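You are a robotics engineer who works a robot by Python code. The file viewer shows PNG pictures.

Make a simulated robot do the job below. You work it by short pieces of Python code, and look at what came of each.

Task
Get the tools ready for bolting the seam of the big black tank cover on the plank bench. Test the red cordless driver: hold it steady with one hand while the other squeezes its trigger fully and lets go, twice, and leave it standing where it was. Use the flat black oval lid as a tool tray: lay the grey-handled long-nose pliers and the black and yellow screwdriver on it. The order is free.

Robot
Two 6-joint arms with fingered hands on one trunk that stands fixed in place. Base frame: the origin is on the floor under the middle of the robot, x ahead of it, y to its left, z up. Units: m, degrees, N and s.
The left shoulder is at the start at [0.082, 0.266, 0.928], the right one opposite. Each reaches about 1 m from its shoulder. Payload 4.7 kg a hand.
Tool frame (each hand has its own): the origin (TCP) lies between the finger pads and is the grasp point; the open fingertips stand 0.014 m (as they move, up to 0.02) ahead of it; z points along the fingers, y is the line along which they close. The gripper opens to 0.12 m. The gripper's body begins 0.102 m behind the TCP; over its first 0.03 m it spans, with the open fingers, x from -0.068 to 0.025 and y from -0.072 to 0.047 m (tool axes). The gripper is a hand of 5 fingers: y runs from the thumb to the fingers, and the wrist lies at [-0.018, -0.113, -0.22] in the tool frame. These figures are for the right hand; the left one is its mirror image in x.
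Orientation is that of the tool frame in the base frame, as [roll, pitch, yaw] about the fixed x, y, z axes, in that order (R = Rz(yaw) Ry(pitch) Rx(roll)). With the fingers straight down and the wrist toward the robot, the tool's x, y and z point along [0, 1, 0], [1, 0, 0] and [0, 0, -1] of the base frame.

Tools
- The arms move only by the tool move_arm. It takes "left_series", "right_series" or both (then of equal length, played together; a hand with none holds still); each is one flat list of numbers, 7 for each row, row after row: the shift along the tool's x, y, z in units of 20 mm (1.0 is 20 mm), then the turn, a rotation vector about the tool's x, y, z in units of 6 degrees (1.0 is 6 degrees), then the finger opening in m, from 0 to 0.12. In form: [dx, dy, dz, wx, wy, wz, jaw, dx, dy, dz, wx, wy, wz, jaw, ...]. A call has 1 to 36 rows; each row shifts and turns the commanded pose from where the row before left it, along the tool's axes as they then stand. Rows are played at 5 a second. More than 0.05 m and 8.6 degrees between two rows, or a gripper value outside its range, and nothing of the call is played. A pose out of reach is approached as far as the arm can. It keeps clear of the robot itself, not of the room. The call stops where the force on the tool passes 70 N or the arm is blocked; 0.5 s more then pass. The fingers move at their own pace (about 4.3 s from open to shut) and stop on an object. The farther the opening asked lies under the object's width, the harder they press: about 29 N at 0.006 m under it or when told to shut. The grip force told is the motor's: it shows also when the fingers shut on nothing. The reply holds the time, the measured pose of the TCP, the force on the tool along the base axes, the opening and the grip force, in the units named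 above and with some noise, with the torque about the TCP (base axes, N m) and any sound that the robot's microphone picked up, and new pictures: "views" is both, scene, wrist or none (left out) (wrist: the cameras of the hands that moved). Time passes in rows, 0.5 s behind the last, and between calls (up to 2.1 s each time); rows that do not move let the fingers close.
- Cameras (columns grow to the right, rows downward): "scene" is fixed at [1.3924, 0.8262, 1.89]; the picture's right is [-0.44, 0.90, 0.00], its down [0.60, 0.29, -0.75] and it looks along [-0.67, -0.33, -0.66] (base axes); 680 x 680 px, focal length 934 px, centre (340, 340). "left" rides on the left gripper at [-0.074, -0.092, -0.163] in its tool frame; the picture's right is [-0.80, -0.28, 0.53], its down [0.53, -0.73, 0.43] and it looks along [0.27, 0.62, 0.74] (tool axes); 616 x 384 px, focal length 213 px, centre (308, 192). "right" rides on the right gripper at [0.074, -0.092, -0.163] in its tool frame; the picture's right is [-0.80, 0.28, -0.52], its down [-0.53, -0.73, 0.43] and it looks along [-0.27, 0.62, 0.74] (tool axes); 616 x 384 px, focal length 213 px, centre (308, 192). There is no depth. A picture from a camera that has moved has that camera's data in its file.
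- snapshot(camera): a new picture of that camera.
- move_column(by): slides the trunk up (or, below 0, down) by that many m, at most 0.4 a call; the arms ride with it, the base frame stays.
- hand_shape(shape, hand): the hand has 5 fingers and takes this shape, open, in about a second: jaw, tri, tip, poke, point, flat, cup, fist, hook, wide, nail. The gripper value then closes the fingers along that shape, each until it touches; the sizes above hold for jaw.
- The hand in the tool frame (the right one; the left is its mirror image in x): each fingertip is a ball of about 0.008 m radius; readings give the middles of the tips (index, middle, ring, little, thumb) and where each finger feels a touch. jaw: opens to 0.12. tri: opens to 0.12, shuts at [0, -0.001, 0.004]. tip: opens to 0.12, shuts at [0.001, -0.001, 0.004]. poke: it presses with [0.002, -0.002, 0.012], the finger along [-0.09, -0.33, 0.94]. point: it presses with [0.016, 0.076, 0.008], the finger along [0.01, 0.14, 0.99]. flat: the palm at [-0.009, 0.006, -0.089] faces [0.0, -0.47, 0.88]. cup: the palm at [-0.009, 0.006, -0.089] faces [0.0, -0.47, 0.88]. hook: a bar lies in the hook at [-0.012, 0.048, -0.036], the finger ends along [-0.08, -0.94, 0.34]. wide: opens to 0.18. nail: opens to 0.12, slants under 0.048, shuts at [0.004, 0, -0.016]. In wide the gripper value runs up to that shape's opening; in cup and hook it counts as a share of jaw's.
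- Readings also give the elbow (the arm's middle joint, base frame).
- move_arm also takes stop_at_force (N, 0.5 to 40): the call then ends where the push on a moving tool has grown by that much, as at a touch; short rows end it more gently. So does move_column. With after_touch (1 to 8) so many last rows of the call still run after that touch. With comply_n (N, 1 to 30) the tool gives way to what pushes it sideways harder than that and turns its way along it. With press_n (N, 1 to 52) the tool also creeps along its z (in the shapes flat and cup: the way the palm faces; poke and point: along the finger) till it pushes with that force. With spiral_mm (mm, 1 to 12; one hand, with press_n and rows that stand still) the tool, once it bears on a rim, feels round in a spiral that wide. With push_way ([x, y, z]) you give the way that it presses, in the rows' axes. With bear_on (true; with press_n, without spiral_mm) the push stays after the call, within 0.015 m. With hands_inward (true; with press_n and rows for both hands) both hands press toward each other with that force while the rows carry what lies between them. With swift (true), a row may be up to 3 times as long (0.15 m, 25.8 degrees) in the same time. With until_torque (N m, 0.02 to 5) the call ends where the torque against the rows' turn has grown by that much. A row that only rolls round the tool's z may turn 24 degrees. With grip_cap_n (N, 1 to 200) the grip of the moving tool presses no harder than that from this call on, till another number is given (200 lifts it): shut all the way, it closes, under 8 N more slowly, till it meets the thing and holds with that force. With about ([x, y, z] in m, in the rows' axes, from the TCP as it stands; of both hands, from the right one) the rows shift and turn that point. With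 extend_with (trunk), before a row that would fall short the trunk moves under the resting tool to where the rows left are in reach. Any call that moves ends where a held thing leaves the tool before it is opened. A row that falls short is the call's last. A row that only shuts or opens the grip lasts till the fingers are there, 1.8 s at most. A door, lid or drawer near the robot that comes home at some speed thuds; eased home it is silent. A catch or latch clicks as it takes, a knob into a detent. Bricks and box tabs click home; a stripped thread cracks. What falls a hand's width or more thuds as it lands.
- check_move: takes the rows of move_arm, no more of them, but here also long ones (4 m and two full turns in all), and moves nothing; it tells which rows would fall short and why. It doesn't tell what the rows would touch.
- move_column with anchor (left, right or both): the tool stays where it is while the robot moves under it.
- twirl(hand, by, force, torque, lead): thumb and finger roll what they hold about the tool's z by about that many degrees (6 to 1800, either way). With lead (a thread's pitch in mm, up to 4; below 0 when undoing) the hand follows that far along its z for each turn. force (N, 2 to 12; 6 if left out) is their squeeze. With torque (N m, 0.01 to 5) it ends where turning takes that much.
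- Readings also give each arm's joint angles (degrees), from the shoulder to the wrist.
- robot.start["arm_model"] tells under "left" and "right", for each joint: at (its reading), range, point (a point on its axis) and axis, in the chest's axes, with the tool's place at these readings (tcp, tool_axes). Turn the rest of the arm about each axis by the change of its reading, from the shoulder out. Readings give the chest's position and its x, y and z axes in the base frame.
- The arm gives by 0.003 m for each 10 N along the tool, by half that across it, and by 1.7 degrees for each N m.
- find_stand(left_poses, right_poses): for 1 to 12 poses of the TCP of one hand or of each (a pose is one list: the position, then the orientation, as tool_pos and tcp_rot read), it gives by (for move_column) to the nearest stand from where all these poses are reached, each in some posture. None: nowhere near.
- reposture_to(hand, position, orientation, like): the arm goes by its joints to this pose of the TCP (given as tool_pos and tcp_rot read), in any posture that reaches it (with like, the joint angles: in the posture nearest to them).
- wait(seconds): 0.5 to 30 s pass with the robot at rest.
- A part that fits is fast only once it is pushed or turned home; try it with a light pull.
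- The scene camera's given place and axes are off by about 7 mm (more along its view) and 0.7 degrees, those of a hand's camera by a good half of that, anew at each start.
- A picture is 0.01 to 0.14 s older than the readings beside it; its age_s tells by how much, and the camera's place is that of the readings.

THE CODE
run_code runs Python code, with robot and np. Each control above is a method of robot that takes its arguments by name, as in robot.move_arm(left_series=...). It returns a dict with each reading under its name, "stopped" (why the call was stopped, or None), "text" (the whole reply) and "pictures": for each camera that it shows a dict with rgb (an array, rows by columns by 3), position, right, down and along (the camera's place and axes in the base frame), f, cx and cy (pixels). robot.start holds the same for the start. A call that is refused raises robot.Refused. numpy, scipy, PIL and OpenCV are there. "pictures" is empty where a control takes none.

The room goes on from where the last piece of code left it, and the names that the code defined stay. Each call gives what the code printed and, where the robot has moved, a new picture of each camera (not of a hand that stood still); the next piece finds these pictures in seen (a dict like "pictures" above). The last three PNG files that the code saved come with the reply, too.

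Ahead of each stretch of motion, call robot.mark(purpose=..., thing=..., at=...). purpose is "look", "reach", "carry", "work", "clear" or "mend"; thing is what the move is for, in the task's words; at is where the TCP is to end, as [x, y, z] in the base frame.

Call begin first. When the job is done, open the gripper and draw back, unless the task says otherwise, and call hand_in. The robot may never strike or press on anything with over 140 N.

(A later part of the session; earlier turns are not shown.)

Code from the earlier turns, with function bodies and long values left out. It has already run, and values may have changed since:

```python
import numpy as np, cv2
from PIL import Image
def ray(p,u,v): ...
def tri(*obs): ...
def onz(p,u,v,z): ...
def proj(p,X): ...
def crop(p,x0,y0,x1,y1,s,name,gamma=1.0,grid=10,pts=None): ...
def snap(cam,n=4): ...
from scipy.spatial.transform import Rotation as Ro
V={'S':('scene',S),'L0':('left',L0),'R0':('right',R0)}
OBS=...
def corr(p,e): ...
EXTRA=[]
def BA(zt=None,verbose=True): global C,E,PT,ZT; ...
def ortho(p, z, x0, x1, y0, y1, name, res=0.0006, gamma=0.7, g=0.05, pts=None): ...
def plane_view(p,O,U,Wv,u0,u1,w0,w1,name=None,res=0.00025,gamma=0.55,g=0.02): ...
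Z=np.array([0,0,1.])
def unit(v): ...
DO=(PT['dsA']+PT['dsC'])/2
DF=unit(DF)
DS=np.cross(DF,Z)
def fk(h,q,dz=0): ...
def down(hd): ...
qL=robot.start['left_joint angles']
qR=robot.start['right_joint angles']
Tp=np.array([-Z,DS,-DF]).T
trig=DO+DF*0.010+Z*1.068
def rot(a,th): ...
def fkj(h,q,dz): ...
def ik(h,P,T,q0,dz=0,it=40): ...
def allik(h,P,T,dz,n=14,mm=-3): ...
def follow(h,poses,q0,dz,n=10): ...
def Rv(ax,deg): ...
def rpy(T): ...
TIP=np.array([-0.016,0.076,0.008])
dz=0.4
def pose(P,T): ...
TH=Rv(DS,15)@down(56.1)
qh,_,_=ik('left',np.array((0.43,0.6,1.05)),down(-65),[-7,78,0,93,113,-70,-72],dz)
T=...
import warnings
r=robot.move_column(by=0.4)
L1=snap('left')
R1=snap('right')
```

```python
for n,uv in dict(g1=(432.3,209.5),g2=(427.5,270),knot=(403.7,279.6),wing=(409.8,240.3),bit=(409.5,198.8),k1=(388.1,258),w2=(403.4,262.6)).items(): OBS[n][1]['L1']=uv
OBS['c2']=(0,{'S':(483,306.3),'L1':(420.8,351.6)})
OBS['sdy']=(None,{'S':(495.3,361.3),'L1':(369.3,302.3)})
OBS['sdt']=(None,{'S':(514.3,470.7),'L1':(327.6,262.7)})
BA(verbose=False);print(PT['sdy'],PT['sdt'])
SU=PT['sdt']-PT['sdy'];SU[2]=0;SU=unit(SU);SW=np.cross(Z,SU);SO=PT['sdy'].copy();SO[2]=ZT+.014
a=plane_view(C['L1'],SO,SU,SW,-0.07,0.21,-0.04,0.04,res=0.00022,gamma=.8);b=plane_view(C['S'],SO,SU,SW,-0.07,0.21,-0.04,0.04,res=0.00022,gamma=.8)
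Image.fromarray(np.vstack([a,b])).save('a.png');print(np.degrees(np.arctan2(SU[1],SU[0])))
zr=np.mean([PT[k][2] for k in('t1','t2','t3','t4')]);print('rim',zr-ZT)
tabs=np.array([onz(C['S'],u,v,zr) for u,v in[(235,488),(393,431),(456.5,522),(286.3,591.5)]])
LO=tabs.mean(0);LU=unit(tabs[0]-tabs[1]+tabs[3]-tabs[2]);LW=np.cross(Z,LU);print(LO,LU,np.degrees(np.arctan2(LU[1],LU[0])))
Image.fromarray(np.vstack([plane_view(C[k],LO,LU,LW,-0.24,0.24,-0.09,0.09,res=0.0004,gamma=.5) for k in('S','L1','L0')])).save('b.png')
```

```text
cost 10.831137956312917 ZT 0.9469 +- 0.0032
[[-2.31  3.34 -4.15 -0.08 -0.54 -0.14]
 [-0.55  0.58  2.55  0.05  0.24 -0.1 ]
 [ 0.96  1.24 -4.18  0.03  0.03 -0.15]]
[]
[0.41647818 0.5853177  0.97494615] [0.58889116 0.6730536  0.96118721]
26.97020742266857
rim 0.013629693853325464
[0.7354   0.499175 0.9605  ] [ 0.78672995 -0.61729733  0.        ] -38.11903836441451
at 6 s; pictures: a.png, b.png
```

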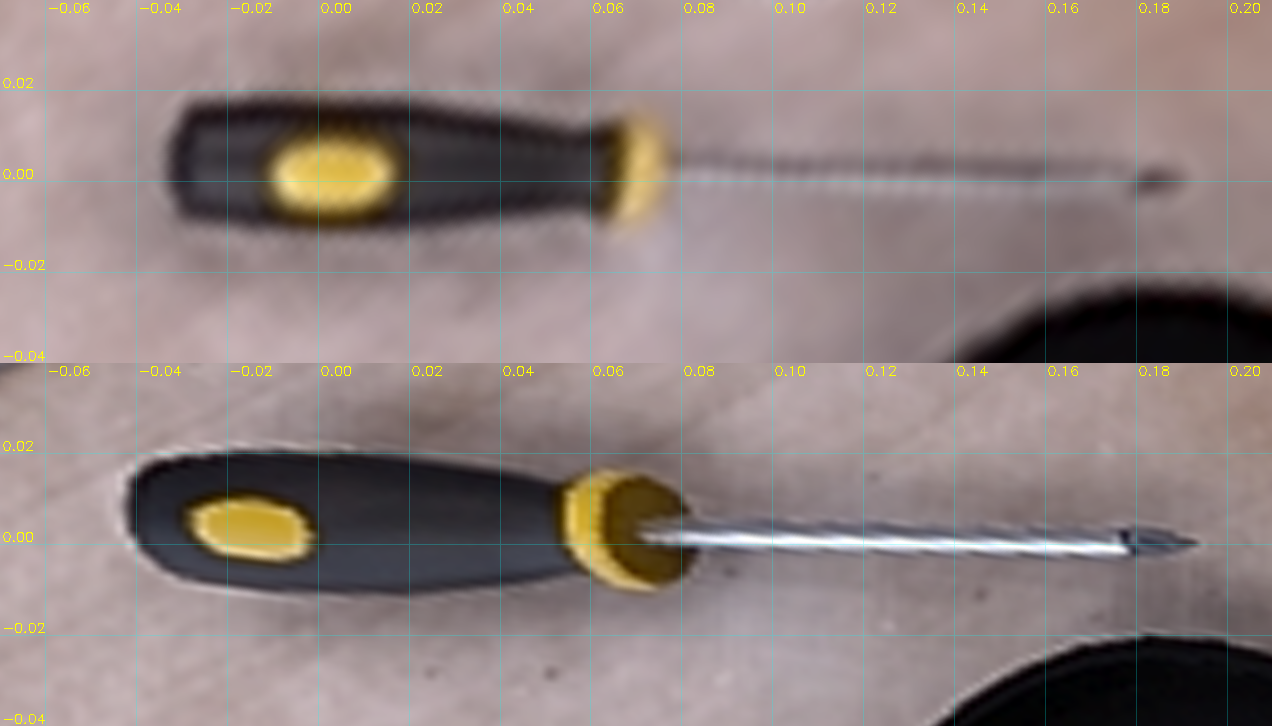

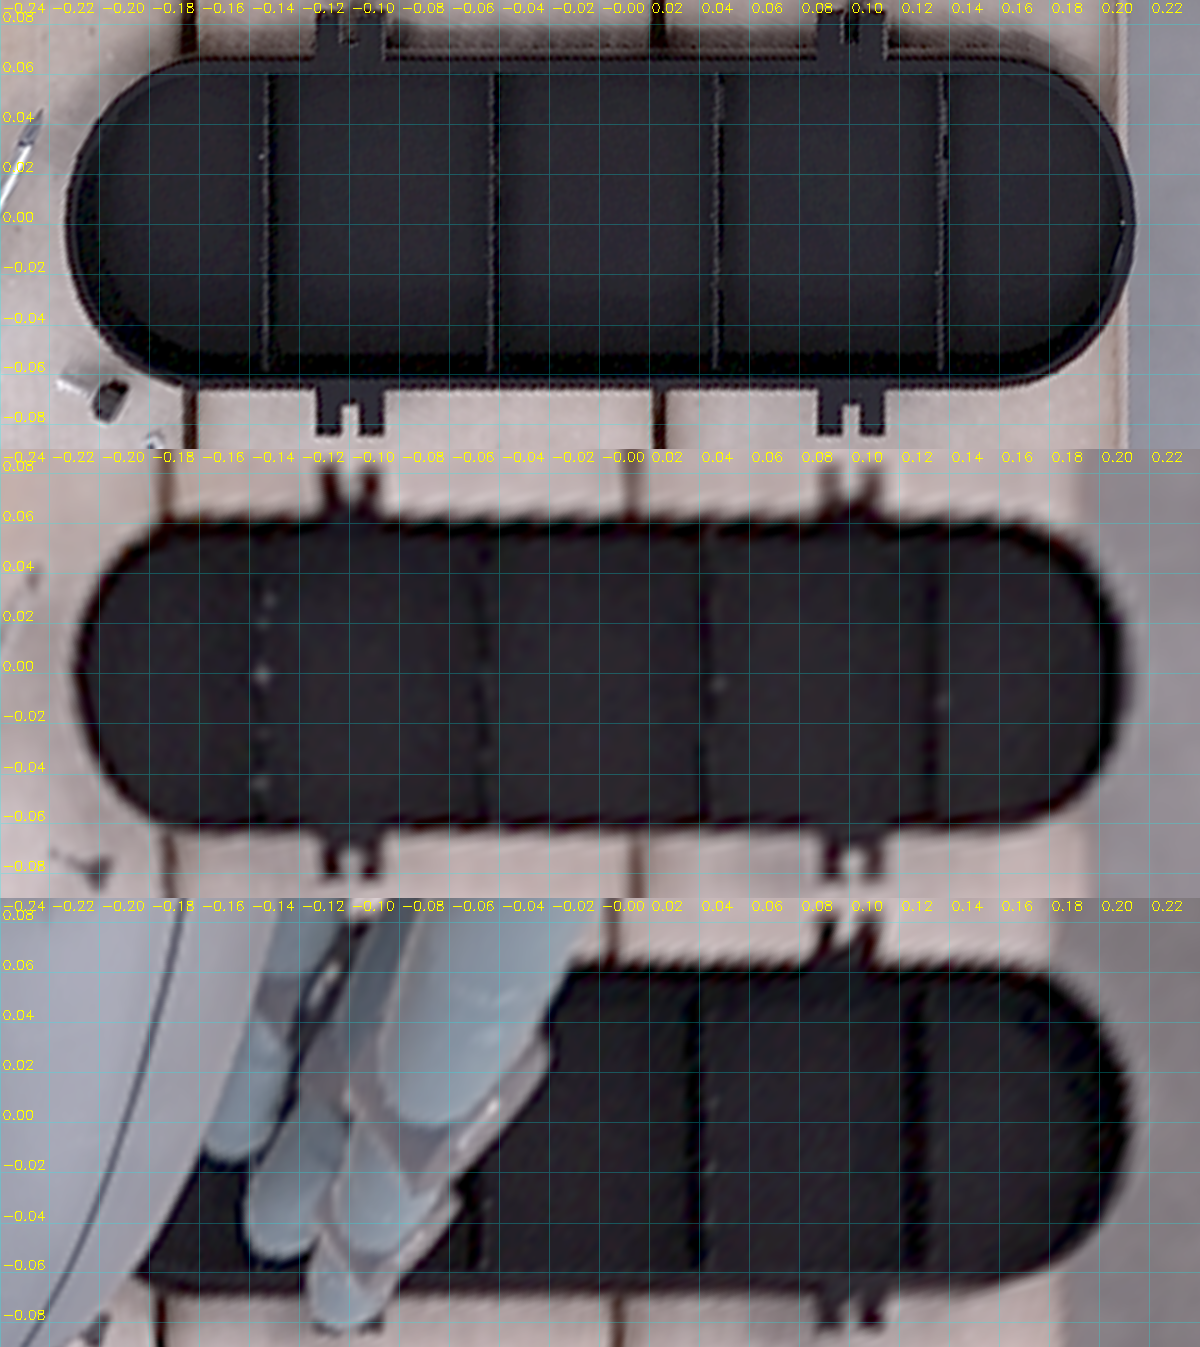

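```python
G1=SO+SU*0.008+SW*0.004
T1=down(-64.3)
Ph=np.array([G1[0],G1[1],1.055])
qh,_,_=ik('left',Ph,T1,[-7,78,0,93,113,-70,-72],0.4);print(qh)
robot.mark(purpose='reach',thing='black and yellow screwdriver',at=[float(G1[0]),float(G1[1]),0.97])
r=robot.reposture_to(hand='left',position=Ph.tolist(),orientation=rpy(T1).tolist(),like=qh.tolist());print(r['text']);ST=r
L2=snap('left');S2=snap('scene',2)
V['L2']=('left',L2);C['L2']=corr(L2,E[1])
crop(C['L2'],200,60,616,384,3,'a.png',0.8,pts=list(PT.values()))
```

```text
[-15.43868326  95.21260211   0.          98.54777527 130.60923198
 -59.91093423 -75.03154251]
t: 10.0
left_tool_pos: [0.4231, 0.592, 1.0542]
left_tcp_rot: [180.0, 0.2, 25.8]
left_force: [0.3, 0.3, 0.2]
left_ft_torque: [0.02, -0.02, 0.01]
left_grip_width: 0.1194
left_grip_force: 0.0
left_shape: jaw
left_fingertips: [[-0.007, 0.0684, 0.0041], [0.0121, 0.0679, 0.005], [0.0327, 0.069, -0.0001], [0.0509, 0.0675, -0.0224], [0.0001, -0.0691, 0.0032]]
left_joint angles: [-17.8, 97.8, 0.0, 99.6, 133.6, -57.3, -76.6]
left_elbow: [0.076, 0.6897, 1.3772]
right_tool_pos: [0.6918, 0.1109, 1.5583]
right_tcp_rot: [-179.9, 0.1, 90.0]
right_force: [0.4, 0.3, -0.2]
right_ft_torque: [-0.03, -0.04, 0.01]
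right_grip_width: 0.1194
right_grip_force: 0.0
right_shape: jaw
right_fingertips: [[0.0073, 0.0679, 0.0039], [-0.0129, 0.068, 0.0055], [-0.033, 0.0694, 0.0005], [-0.0513, 0.0675, -0.0223], [0.0007, -0.0686, 0.0025]]
right_joint angles: [118.2, 0.2, 0.0, 40.5, 11.3, -116.4, 32.8]
right_elbow: [0.4325, -0.0709, 1.5312]
trunk travel left (down, up): [-0.802, 0.138]
chest position: [0.0047, 0.0039, 1.3241]
chest axes: [[1.0, 0.0, -0.0035], [0.0, 1.0, -0.0033], [0.0035, 0.0033, 1.0]]
at 10 s; pictures: scene, left, a.png
```

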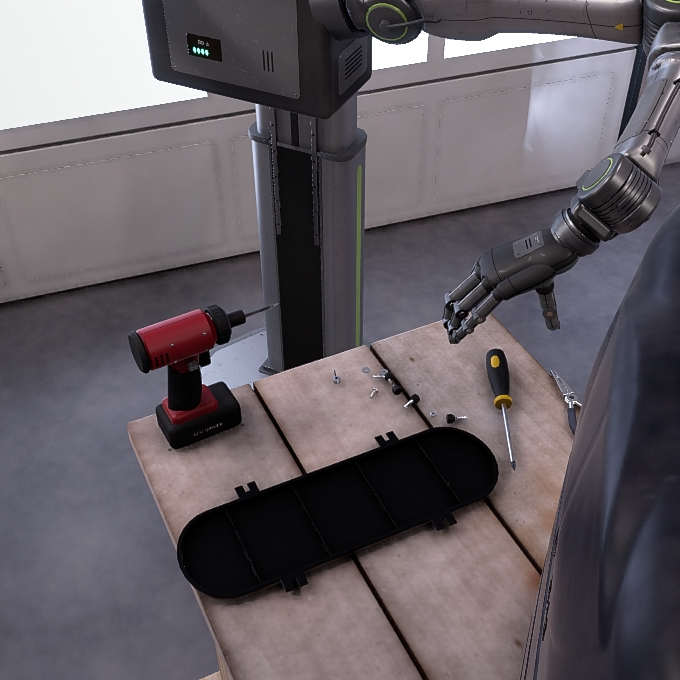

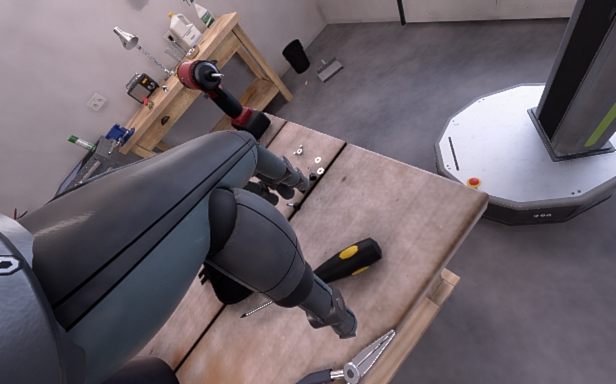

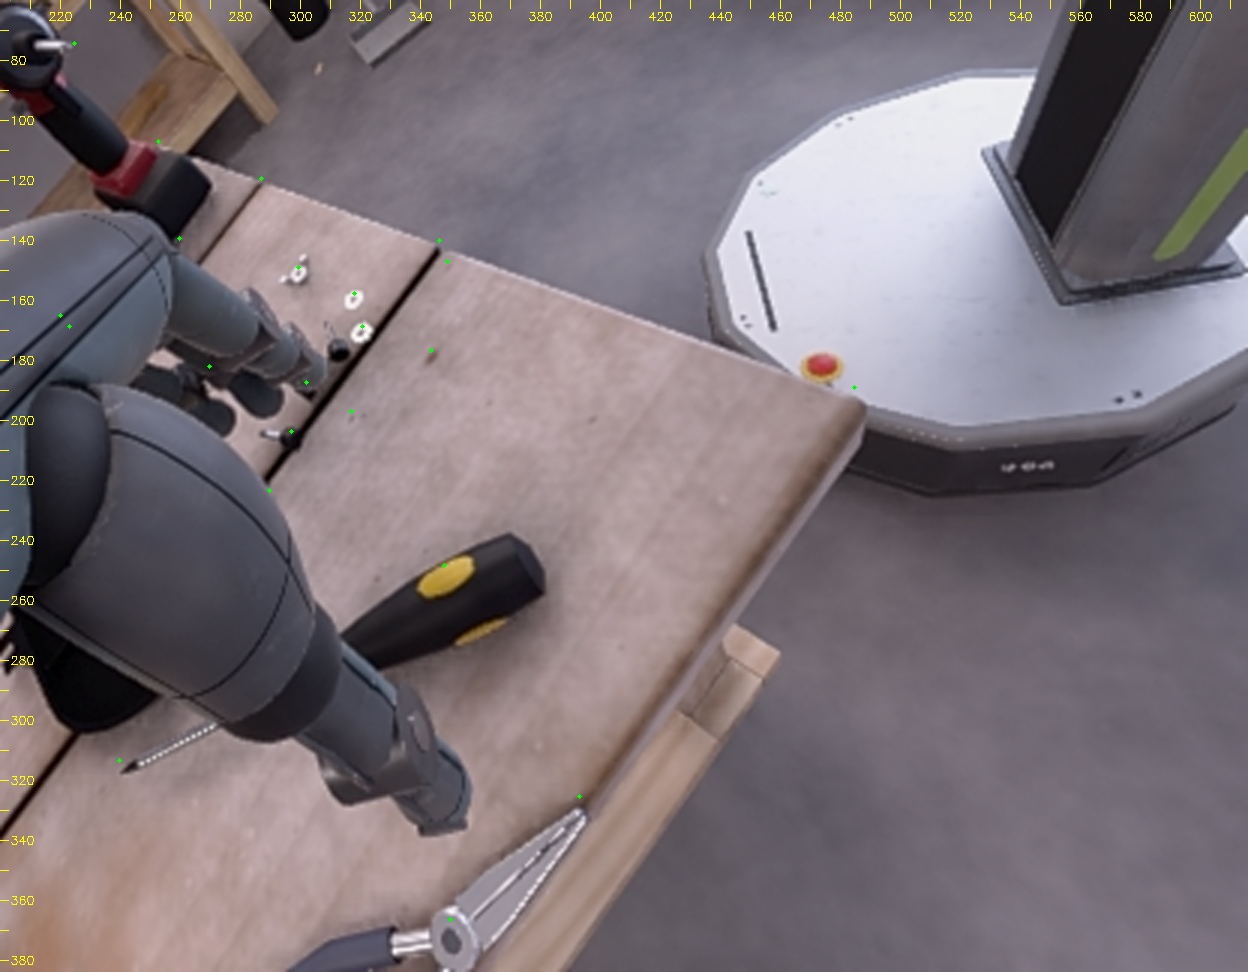

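```python
for n,uv in dict(g1=(286.8,120.7),g2=(346.3,142.5),knot=(343.7,178.5),wing=(299.3,150.5),w1=(317.7,159.7),w2=(320.5,171),k2=(296.7,206),s2=(317.2,199),sdy=(348.7,252.3),sdt=(239.7,317.7),ppiv=(350.5,373.5),ptip=(394.3,330.5),bit=(224.5,75.2)).items(): OBS[n][1]['L2']=uv
BA()
SU=PT['sdt']-PT['sdy'];SU[2]=0;SU=unit(SU);SW=np.cross(Z,SU);SO=PT['sdy'].copy();SO[2]=ZT+.014
Image.fromarray(np.vstack([plane_view(C[k],SO,SU,SW,-0.07,0.21,-0.04,0.04,res=0.00022,gamma=.8) for k in('S','L1','L2')])).save('a.png');print(np.degrees(np.arctan2(SU[1],SU[0])))
def tool(h,st=None):
    st=st or ST
    return np.array(st[h+'_tool_pos']),Ro.from_euler('xyz',st[h+'_tcp_rot'],degrees=True).as_matrix()
def tips(h,st=None):
    st=st or ST;P,T=tool(h,st);return P+np.array(st[h+'_fingertips'])@T.T
crop(corr(S2,E[0]),430,220,600,360,7,'b.png',0.6,pts=tips('left'))
crop(C['L2'],160,40,300,160,8,'c.png',0.5)
```

```text
cost 15.798147585456569 ZT 0.946 +- 0.0029
[[-1.39  4.93 -7.6  -0.14 -0.54 -0.08]
 [-2.89  0.11  5.92  0.08  0.27 -0.03]
 [-0.41 -1.12 -2.71  0.03  0.05 -0.09]]
[]
c1 [0.7333 0.1632 0.9458] [1.5 1.5 3. ]
g1 [0.5875 0.2774 0.9458] [1.  1.  2.9]
g2 [0.4374 0.394  0.9459] [0.8 0.9 3. ]
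w1 [0.4914 0.4166 0.9469] [0.8 0.8 3. ]
w2 [0.4838 0.4423 0.947 ] [0.8 0.8 3. ]
wing [0.5319 0.3882 0.9537] [0.8 0.9 3. ]
nut [0.5326 0.5389 0.9492] [1.1 0.8 3.1]
knot [0.4403 0.4675 0.9462] [0.7 0.8 3. ]
s1 [0.4319 0.4111 0.9461] [1.  0.9 3. ]
s2 [0.4862 0.4959 0.946 ] [0.8 0.8 3. ]
s3 [0.6657 0.3094 0.9459] [1.3 1.2 3. ]
s4 [0.6019 0.4435 0.946 ] [1.1 0.9 3. ]
k1 [0.5147 0.4759 0.9525] [0.9 0.8 3.1]
k2 [0.5204 0.5061 0.9529] [0.8 0.8 3. ]
ppiv [0.4232 0.7046 0.9549] [1.  0.9 3.1]
ptip [0.378  0.6616 0.9538] [0.9 0.8 3.1]
bit [0.5841 0.3307 1.1108] [0.9 1.  2.8]
t1 [0.8799 0.4973 0.9587] [1.5 1.3 2.9]
t2 [0.8594 0.5135 0.9585] [1.4 1.2 2.9]
t3 [0.7756 0.3652 0.9599] [1.5 1.3 3.1]
t4 [0.7557 0.3816 0.9608] [1.4 1.3 3.1]
dsA [0.6925 0.2862 1.1256] [1.2 1.1 2.7]
dsB [0.7274 0.262  1.1253] [1.4 1.2 2.7]
dsC [0.6657 0.2477 1.125 ] [1.2 1.2 2.8]
c2 [0.2746 0.5206 0.9458] [1.4 1.2 3. ]
sdy [0.4194 0.5881 0.9738] [0.9 0.8 3.1]
sdt [0.5916 0.6759 0.9597] [1.  0.9 3. ]
27.028660659770733
at 10 s; pictures: a.png, b.png, c.png
```

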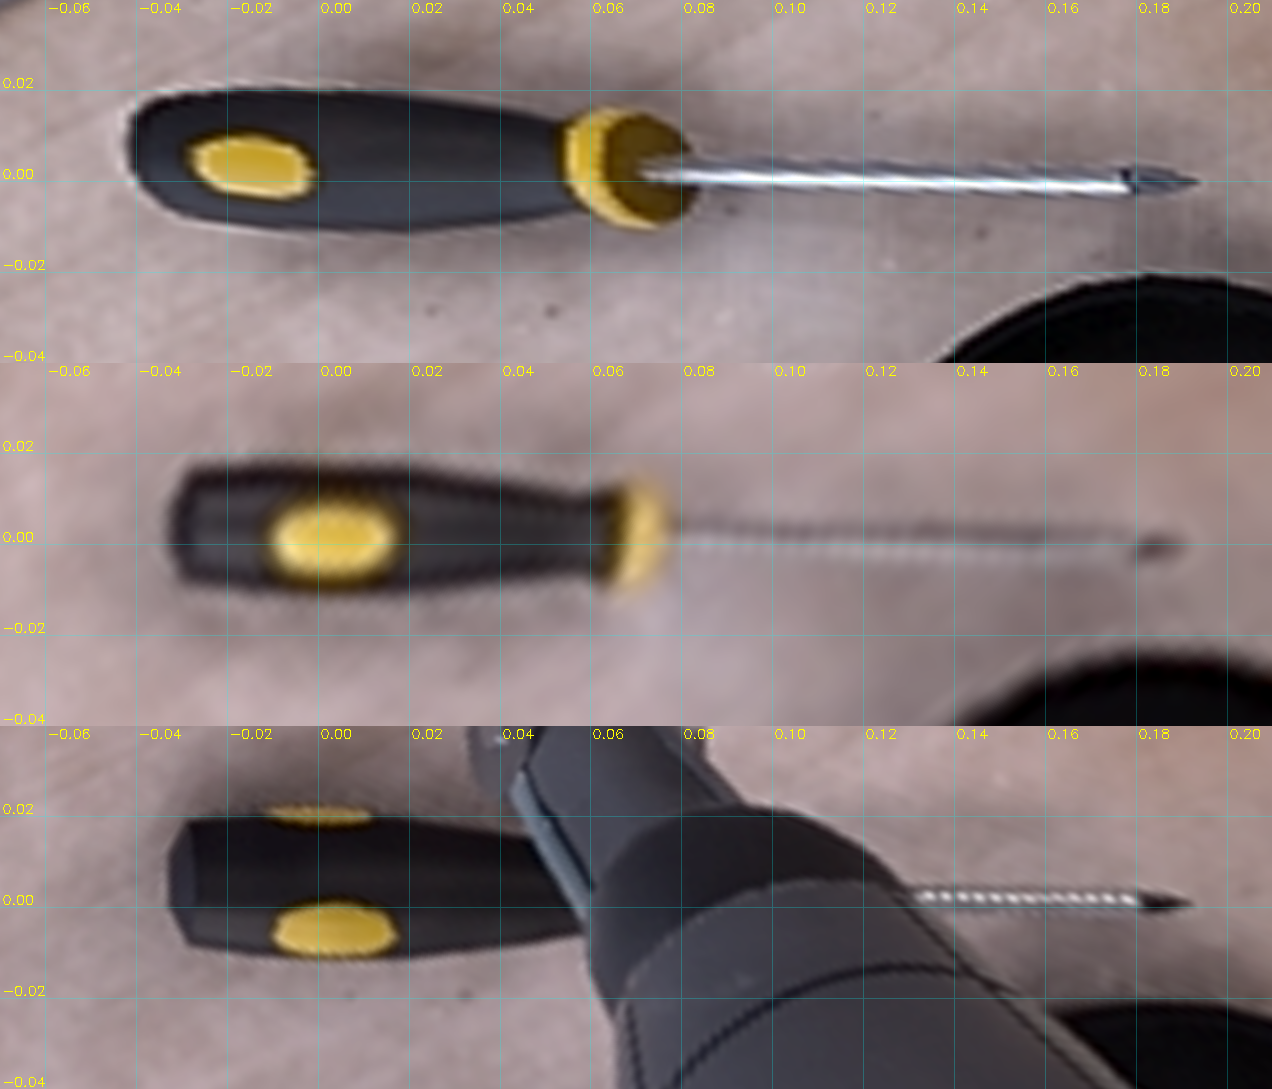

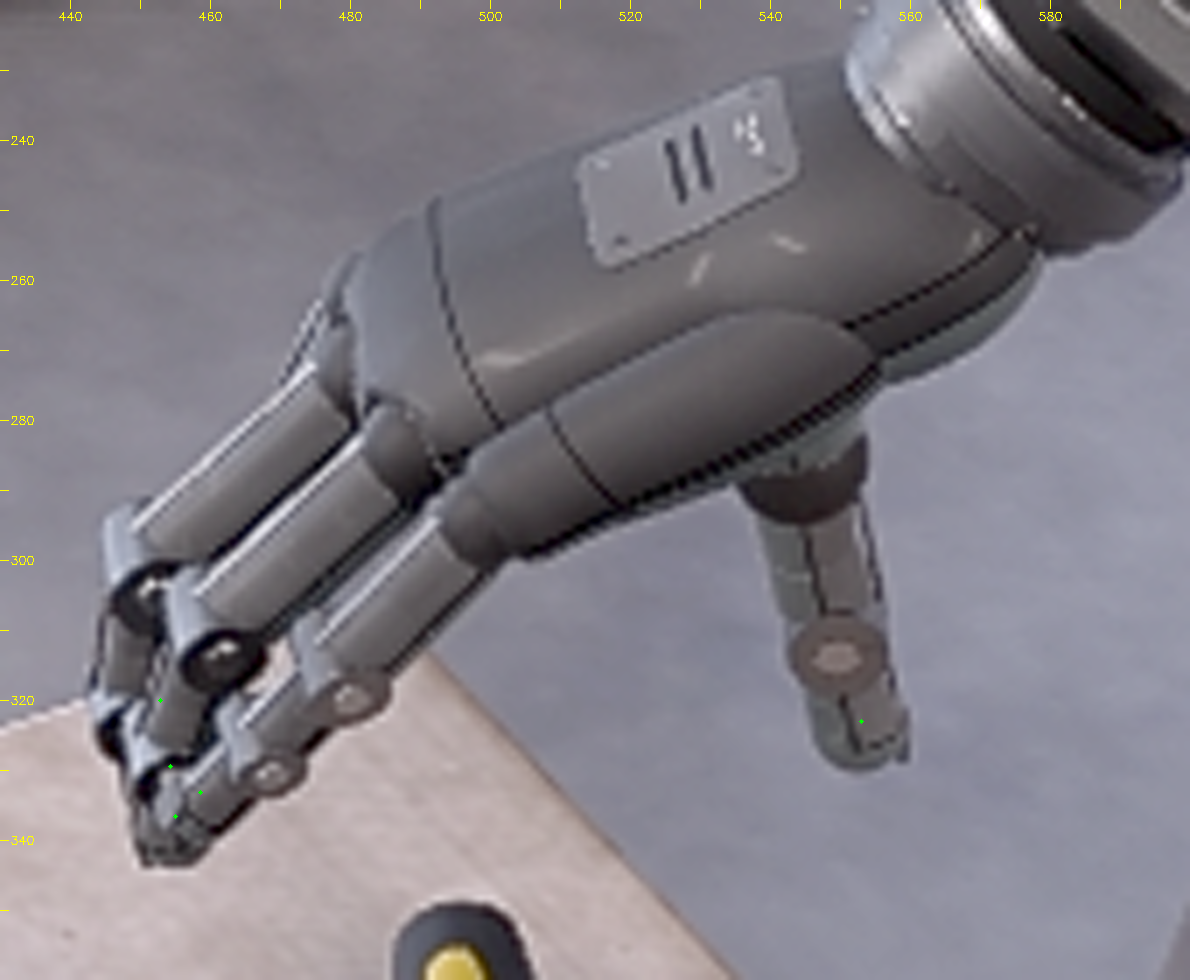

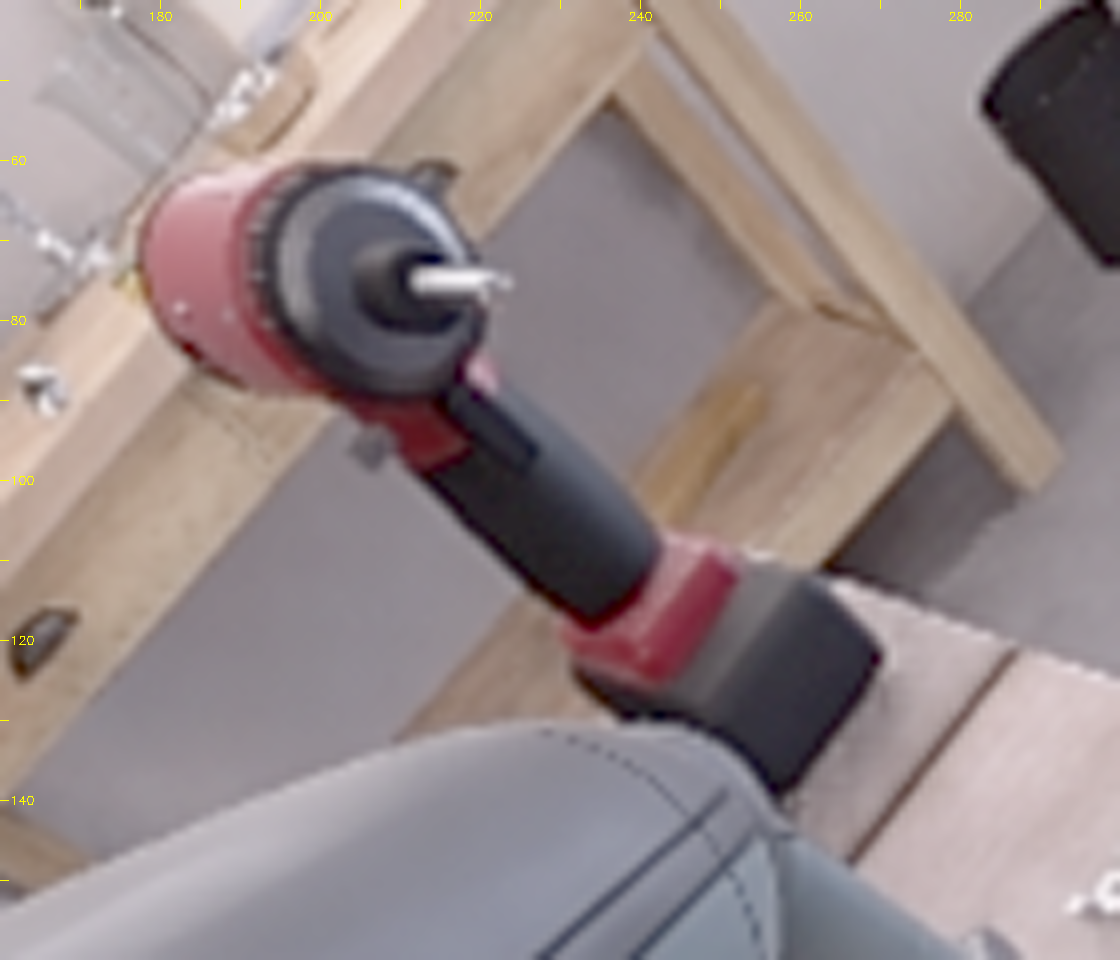

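```python
from scipy.interpolate import PchipInterpolator
def rows_from(P,T,path):
    out=[]
    for P1,T1,j in path:
        d=T.T@(P1-P);w=np.degrees(Ro.from_matrix(T.T@T1).as_rotvec())
        assert np.linalg.norm(d)<0.0499 and np.linalg.norm(w)<8.55,(np.linalg.norm(d),np.linalg.norm(w))
        out+=[*(d/0.02),*(w/6),j];P,T=P1,T1
    return [float(x) for x in out]
def spline(h,keys,j0=None):
    # keys: (row index, P, T, jaw); smooth monotone interpolation from the measured pose
    P,T=tool(h);j0=keys[0][3] if j0 is None else j0
    t=[0]+[k[0] for k in keys]
    Y=[np.r_[P,0,0,0,j0]]+[np.r_[k[1],Ro.from_matrix(k[2]@T.T).as_rotvec(),k[3]] for k in keys]
    f=PchipInterpolator([-1]+t+[t[-1]+1],[Y[0]]+Y+[Y[-1]])
    return [(y[:3],Ro.from_rotvec(y[3:6]).as_matrix()@T,float(np.clip(y[6],0,.12))) for y in f(np.arange(1,t[-1]+1))]
def ser(h,path): return rows_from(*tool(h),path)
def show(r,hs=('left',)):
    global ST;ST=r
    print('stopped:',r['stopped'])
    for l in r['text'].split('\n'):
        if l.startswith(('chest axes','trunk')):continue
        if any(l.startswith(o+'_') for o in('left','right') if o not in hs):continue
        print(l)
G1=SO+SU*0.008+SW*0.0043
print(G1,proj(C['L2'],tips('left')[4]),proj(C['L2'],tips('left')[0]))
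path=spline('left',[(12,np.r_[G1[:2],0.974],T1,0.05)])
print(robot.check_move(left_series=ser('left',path))['text'])
robot.mark(purpose='reach',thing='black and yellow screwdriver',at=[float(G1[0]),float(G1[1]),0.967])
show(robot.move_arm(left_series=ser('left',path)))
print(tips('left').round(4))
```

```text
[0.42456265 0.59552075 0.95995142] [341.24034078 322.02482646] [300.35572819 181.96096925]
every row is in reach
left fingertips at the last pose, as now bent (base frame): [[0.447, 0.532, 0.97], [0.465, 0.54, 0.97], [0.483, 0.548, 0.975], [0.499, 0.558, 0.997], [0.394, 0.658, 0.972]]
stopped: None
t: 13.6
left_tool_pos: [0.4232, 0.5963, 0.9753]
left_tcp_rot: [179.9, 0.2, 25.8]
left_force: [-0.9, 0.4, -0.5]
left_ft_torque: [0.0, -0.01, -0.01]
left_grip_width: 0.0486
left_grip_force: 0.1
left_shape: jaw
left_fingertips: [[-0.0074, 0.0336, 0.0049], [0.0123, 0.0341, 0.0045], [0.033, 0.034, 0.0005], [0.0514, 0.0369, -0.0154], [-0.0005, -0.0338, 0.0029]]
left_joint angles: [-10.3, 80.7, 0.0, 96.1, 115.3, -65.7, -71.6]
left_elbow: [0.0631, 0.6888, 1.2566]
left joints allow a turn about the tool's z of: [50.0, -40.0]
chest position: [0.0046, 0.0039, 1.3241]
[[0.4311 0.5628 0.9705]
 [0.4491 0.5709 0.9708]
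 [0.4677 0.5801 0.9747]
 [0.4856 0.5855 0.9906]
 [0.408  0.6265 0.9723]]
at 14 s; pictures: scene, left
```

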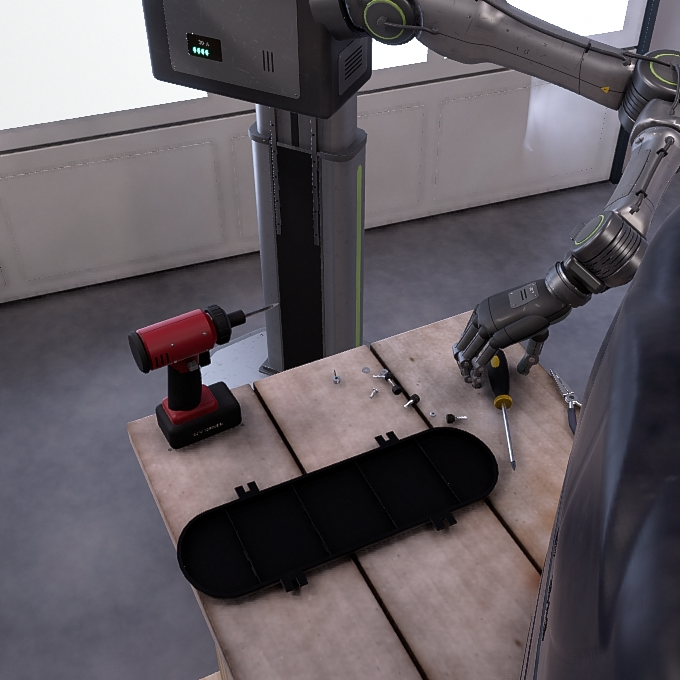

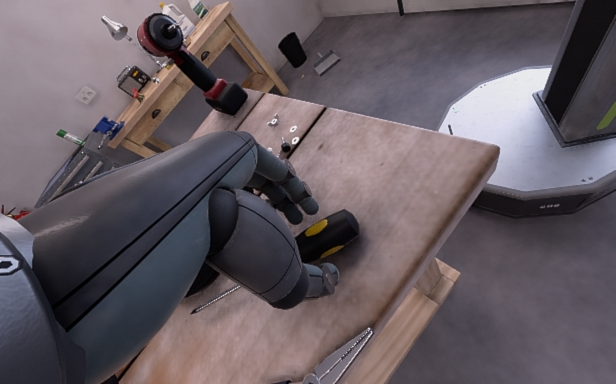

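```python
L3=snap('left');S3=snap('scene',2);ST3=ST
V['L3']=('left',L3);C['L3']=corr(L3,E[1])
def crop2(p,x0,y0,x1,y1,s,balls=(),pts=(),gamma=.6,rad=0.008):
    crop(p,x0,y0,x1,y1,s,'/tmp/_t.jpg',gamma,pts=pts);a=np.array(Image.open('/tmp/_t.jpg'))
    for X in balls:
        d=unit(X-p['position']);e1=unit(np.cross(d,[.3,.5,.8]));e2=np.cross(d,e1)
        for t in np.linspace(0,6.28,40):
            u,v=proj(p,X+rad*(np.cos(t)*e1+np.sin(t)*e2));cv2.circle(a,(int((u-x0)*s),int((v-y0)*s)),1,(255,60,60),-1)
    return a
Image.fromarray(crop2(C['L3'],180,80,400,384,5,tips('left'),list(PT.values()))).save('a.png')
Image.fromarray(np.hstack([crop2(C['L0'],310,290,380,350,9,tips('left',robot.start)),crop2(C['L0'],260,150,330,210,9,tips('left',robot.start))])).save('b.png')
Image.fromarray(np.hstack([crop2(C['R0'],250,280,320,340,9,tips('right',robot.start)),crop2(C['R0'],295,150,365,210,9,tips('right',robot.start))])).save('c.png')
```

```text
at 14 s; pictures: a.png, b.png, c.png
```

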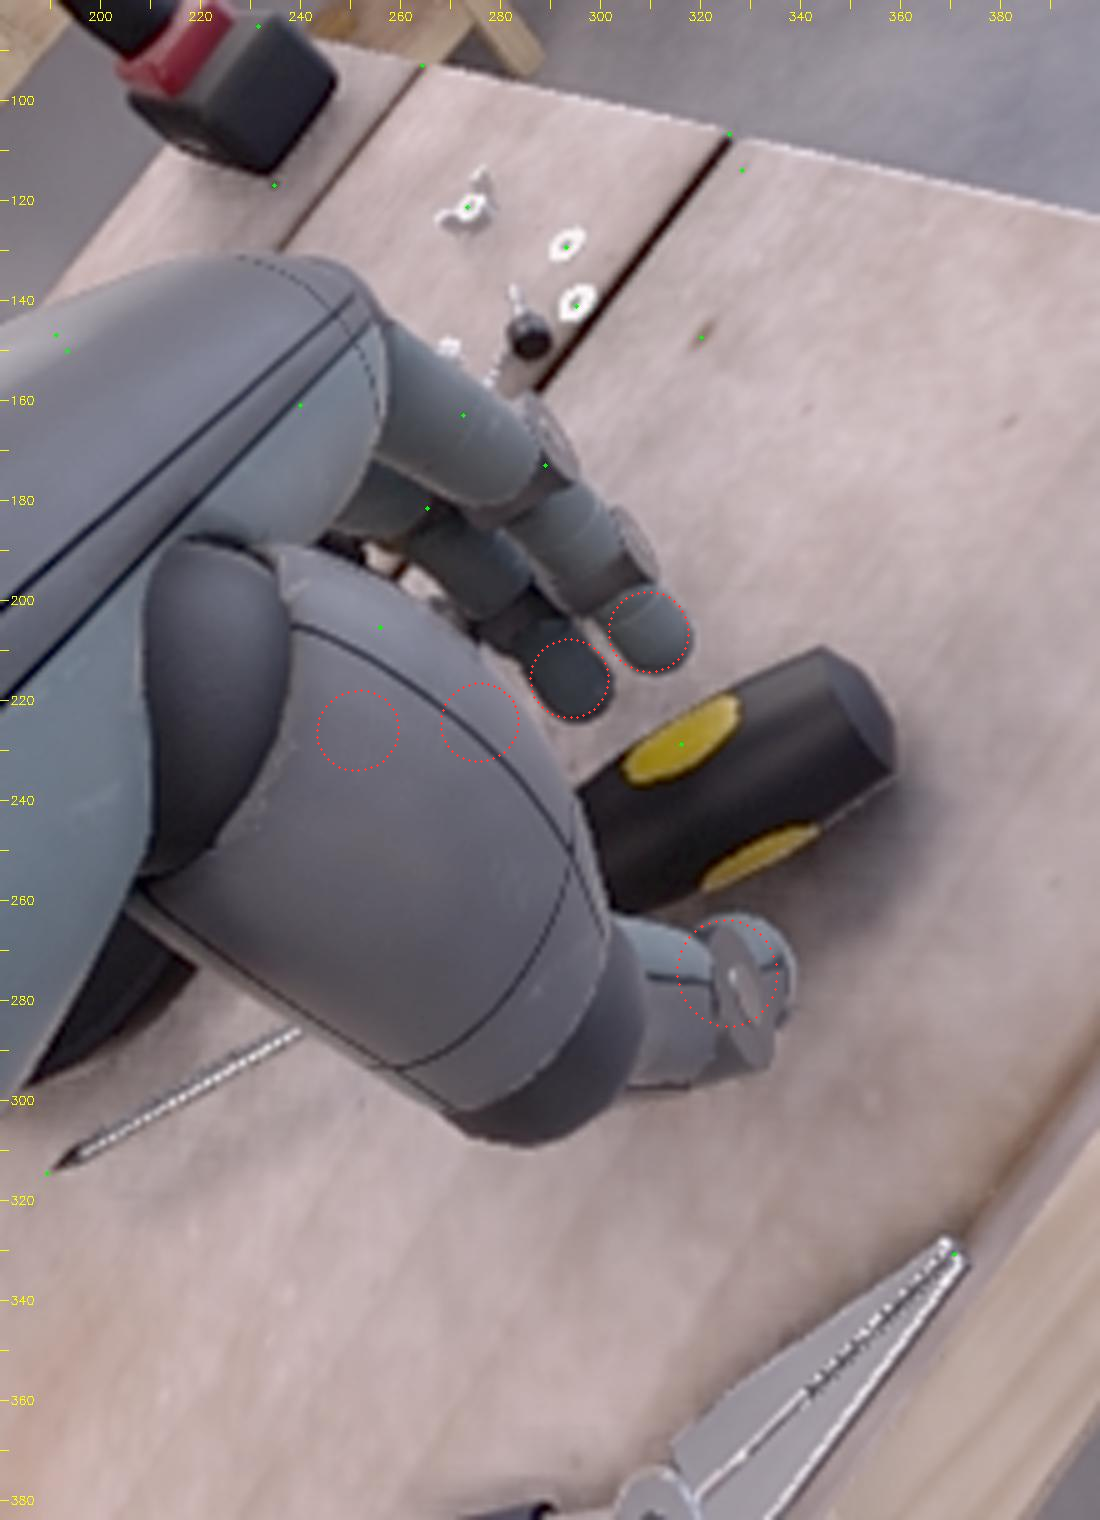

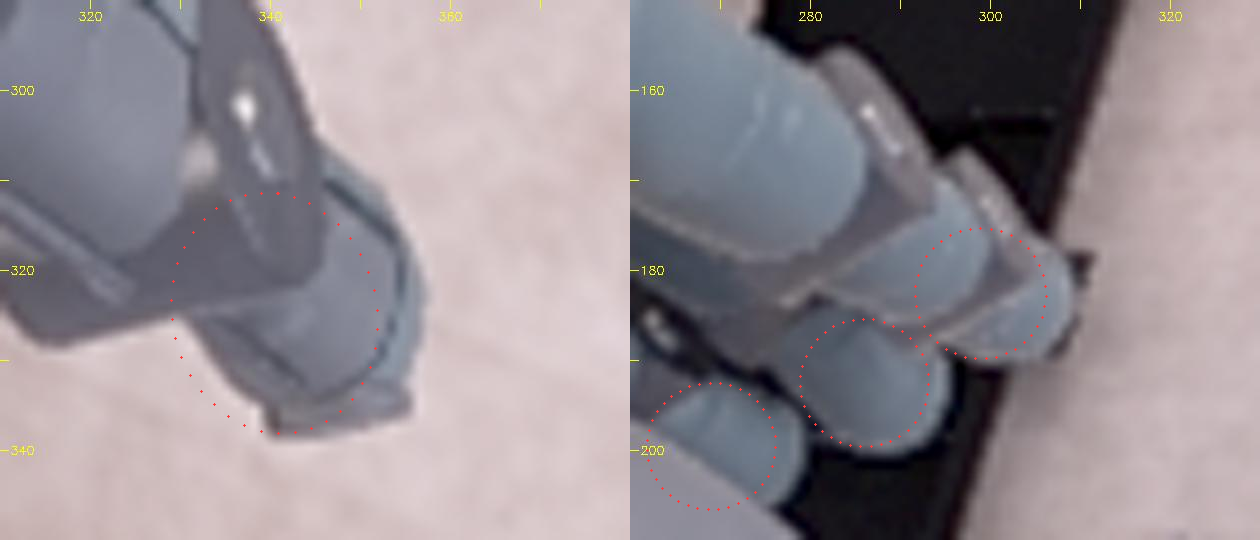

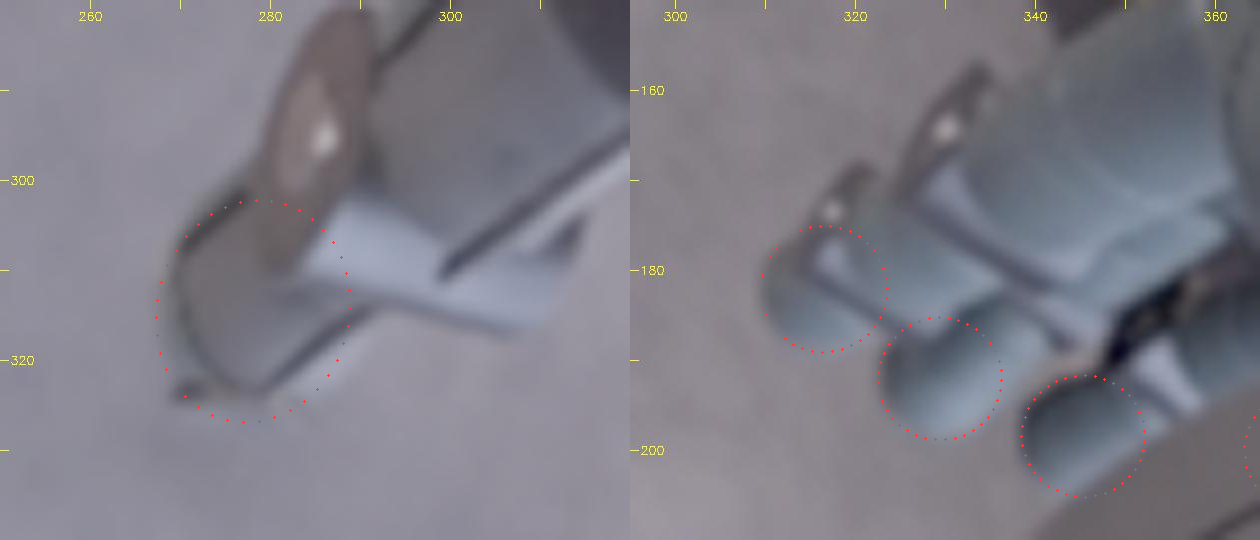

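```python
for n,uv in dict(g1=(264.3,93.3),g2=(325.7,107.3),knot=(320.5,146.7),wing=(273.7,121.2),w1=(293.4,128.8),w2=(295.4,140.4),sdy=(316.3,228.2),sdt=(190.3,314)).items(): OBS[n][1]['L3']=uv
t3=tips('left',ST3);t0_=tips('left',robot.start);tr0=tips('right',robot.start)
KN=[('L3',t3[0],(310.2,206.7)),('L3',t3[1],(294.4,216)),('L3',t3[4],(327.5,275)),('L0',t0_[0],(302,183)),('L0',t0_[1],(288,193.3)),('L0',t0_[4],(344,323.5)),('R0',tr0[0],(316.6,182)),('R0',tr0[1],(329.5,192)),('R0',tr0[4],(279.5,312.5))]
EXTRA[:]=[lambda D,c:np.concatenate([(proj(c[k],X)-uv)/1.0 for k,X,uv in KN])]
BA(verbose=False)
SU=PT['sdt']-PT['sdy'];SU[2]=0;SU=unit(SU);SW=np.cross(Z,SU);SO=PT['sdy'].copy();SO[2]=ZT+.014
G1=SO+SU*0.008+SW*0.0043;G1[2]=ZT+0.0165;print(G1)
path=spline('left',[(4,G1,T1,0.042)],j0=0.05)
show(robot.move_arm(left_series=ser('left',path),stop_at_force=4))
if not ST['stopped']:
    show(robot.move_arm(left_series=[0,0,0,0,0,0,0.02]*2,grip_cap_n=15))
print(tips('left').round(4))
```

```text
cost 23.297701115526515 ZT 0.9485 +- 0.0009
[[-2.87  4.02 -5.74 -0.1  -0.45  0.05]
 [-4.87  0.07  4.97  0.18  0.38  0.08]
 [-0.93 -1.36 -4.6  -0.06  0.14  0.01]]
[]
[0.4250604  0.59563979 0.96500284]
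stopped: None
t: 14.9
left_tool_pos: [0.4257, 0.5944, 0.9643]
left_tcp_rot: [179.8, -0.2, 25.4]
left_force: [0.4, -0.3, 0.7]
left_ft_torque: [0.02, 0.01, 0.01]
left_grip_width: 0.0436
left_grip_force: 0.0
left_shape: jaw
left_fingertips: [[-0.0068, 0.0292, 0.0043], [0.014, 0.0303, 0.005], [0.033, 0.0299, 0.0003], [0.0496, 0.0337, -0.014], [0.0001, -0.0313, 0.0029]]
left_joint angles: [-9.5, 78.8, 0.0, 95.9, 113.3, -66.5, -71.7]
left_elbow: [0.0634, 0.6841, 1.2429]
left joints allow a turn about the tool's z of: [50.0, -40.0]
chest position: [0.0047, 0.0039, 1.3242]
stopped: None
t: 16.5
left_tool_pos: [0.426, 0.5942, 0.9644]
left_tcp_rot: [179.8, -0.3, 25.3]
left_force: [0.5, 0.9, -0.2]
left_mean force: [-0.13, 0.06, 1.14]
left_ft_torque: [0.03, -0.02, 0.0]
left_grip_width: 0.0242
left_grip_force: 15.3
left_shape: jaw
left_fingertips: [[-0.007, 0.0201, 0.0039], [0.012, 0.0188, 0.0047], [0.0329, 0.0169, 0.0001], [0.0496, 0.0156, -0.0153], [-0.0016, -0.021, 0.0036]]
left_touch: [[-0.0072, 0.0153, 0.0007], [0.0133, 0.0138, 0.0007], [0.0326, 0.0101, 0.0012], -, [-0.0013, -0.015, 0.0006]]
left_joint angles: [-9.5, 78.8, 0.0, 95.9, 113.3, -66.4, -71.7]
left_elbow: [0.0634, 0.6841, 1.2429]
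left joints allow a turn about the tool's z of: [50.0, -40.0]
chest position: [0.0047, 0.0038, 1.3241]
[[0.4283 0.573  0.9605]
 [0.4449 0.5823 0.9598]
 [0.463  0.593  0.9645]
 [0.4774 0.6013 0.98  ]
 [0.4156 0.6125 0.9607]]
at 17 s; pictures: scene, left
```

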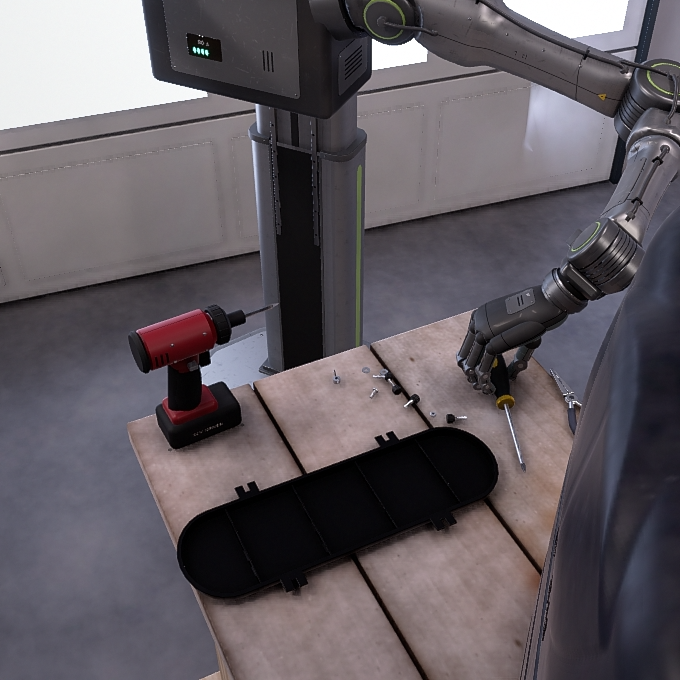

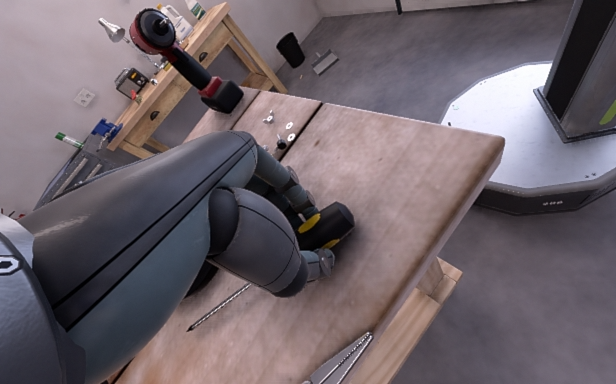

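```python
zr=np.mean([PT[k][2] for k in('t1','t2','t3','t4')])
tabs=np.array([onz(C['S'],u,v,zr) for u,v in[(235,488),(393,431),(456.5,522),(286.3,591.5)]])
LO=tabs.mean(0);LU=unit(tabs[0]-tabs[1]+tabs[3]-tabs[2]);LW=np.cross(Z,LU);print(LO,LU)
def at(P,z): return np.array([P[0],P[1],z])
D1=LO+LU*0.089+LW*0.015
P,T=tool('left')
path=spline('left',[(4,at(P,1.0),down(-63),.02),(13,at(P+(D1-P)*.5,1.03),down(-10),.02),(22,at(D1,1.012),down(43),.02),(25,at(D1,0.985),down(44),.02)])
print(robot.check_move(left_series=ser('left',path))['text'])
robot.mark(purpose='carry',thing='black and yellow screwdriver',at=at(D1,0.97).tolist())
show(robot.move_arm(left_series=ser('left',path)))
S4=corr(snap('scene',2),E[0]);L4=corr(snap('left'),E[1])
crop(S4,170,380,520,620,4,'a.png',0.55);crop(L4,120,140,480,384,4,'b.png',0.5)
```

```text
[0.737725 0.500925 0.9618  ] [ 0.78384493 -0.62095662  0.        ]
every row is in reach
left fingertips at the last pose, as now bent (base frame): [[0.836, 0.469, 0.98], [0.821, 0.483, 0.979], [0.806, 0.496, 0.984], [0.794, 0.507, 0.999], [0.803, 0.445, 0.98]]
stopped: None
t: 22.2
left_tool_pos: [0.8173, 0.4593, 0.9843]
left_tcp_rot: [180.0, -0.1, 134.0]
left_force: [0.6, 0.9, -1.6]
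left_ft_torque: [0.0, -0.01, -0.02]
left_grip_width: 0.0184
left_grip_force: 0.6
left_shape: jaw
left_fingertips: [[-0.0077, 0.0164, 0.0039], [0.0125, 0.016, 0.0049], [0.0318, 0.0173, -0.0004], [0.0503, 0.0137, -0.0157], [0.0004, -0.0193, 0.0036]]
left_touch: [[-0.008, 0.0121, -0.0034], -, -, -, [0.0017, -0.0138, -0.0073]]
left_joint angles: [45.8, 25.7, 0.0, 70.6, -1.5, -89.9, 42.9]
left_elbow: [0.411, 0.4062, 1.09]
left joints allow a turn about the tool's z of: [100.0, -60.0]
chest position: [0.0081, 0.002, 1.325]
at 22 s; pictures: scene, left, a.png, b.png
```

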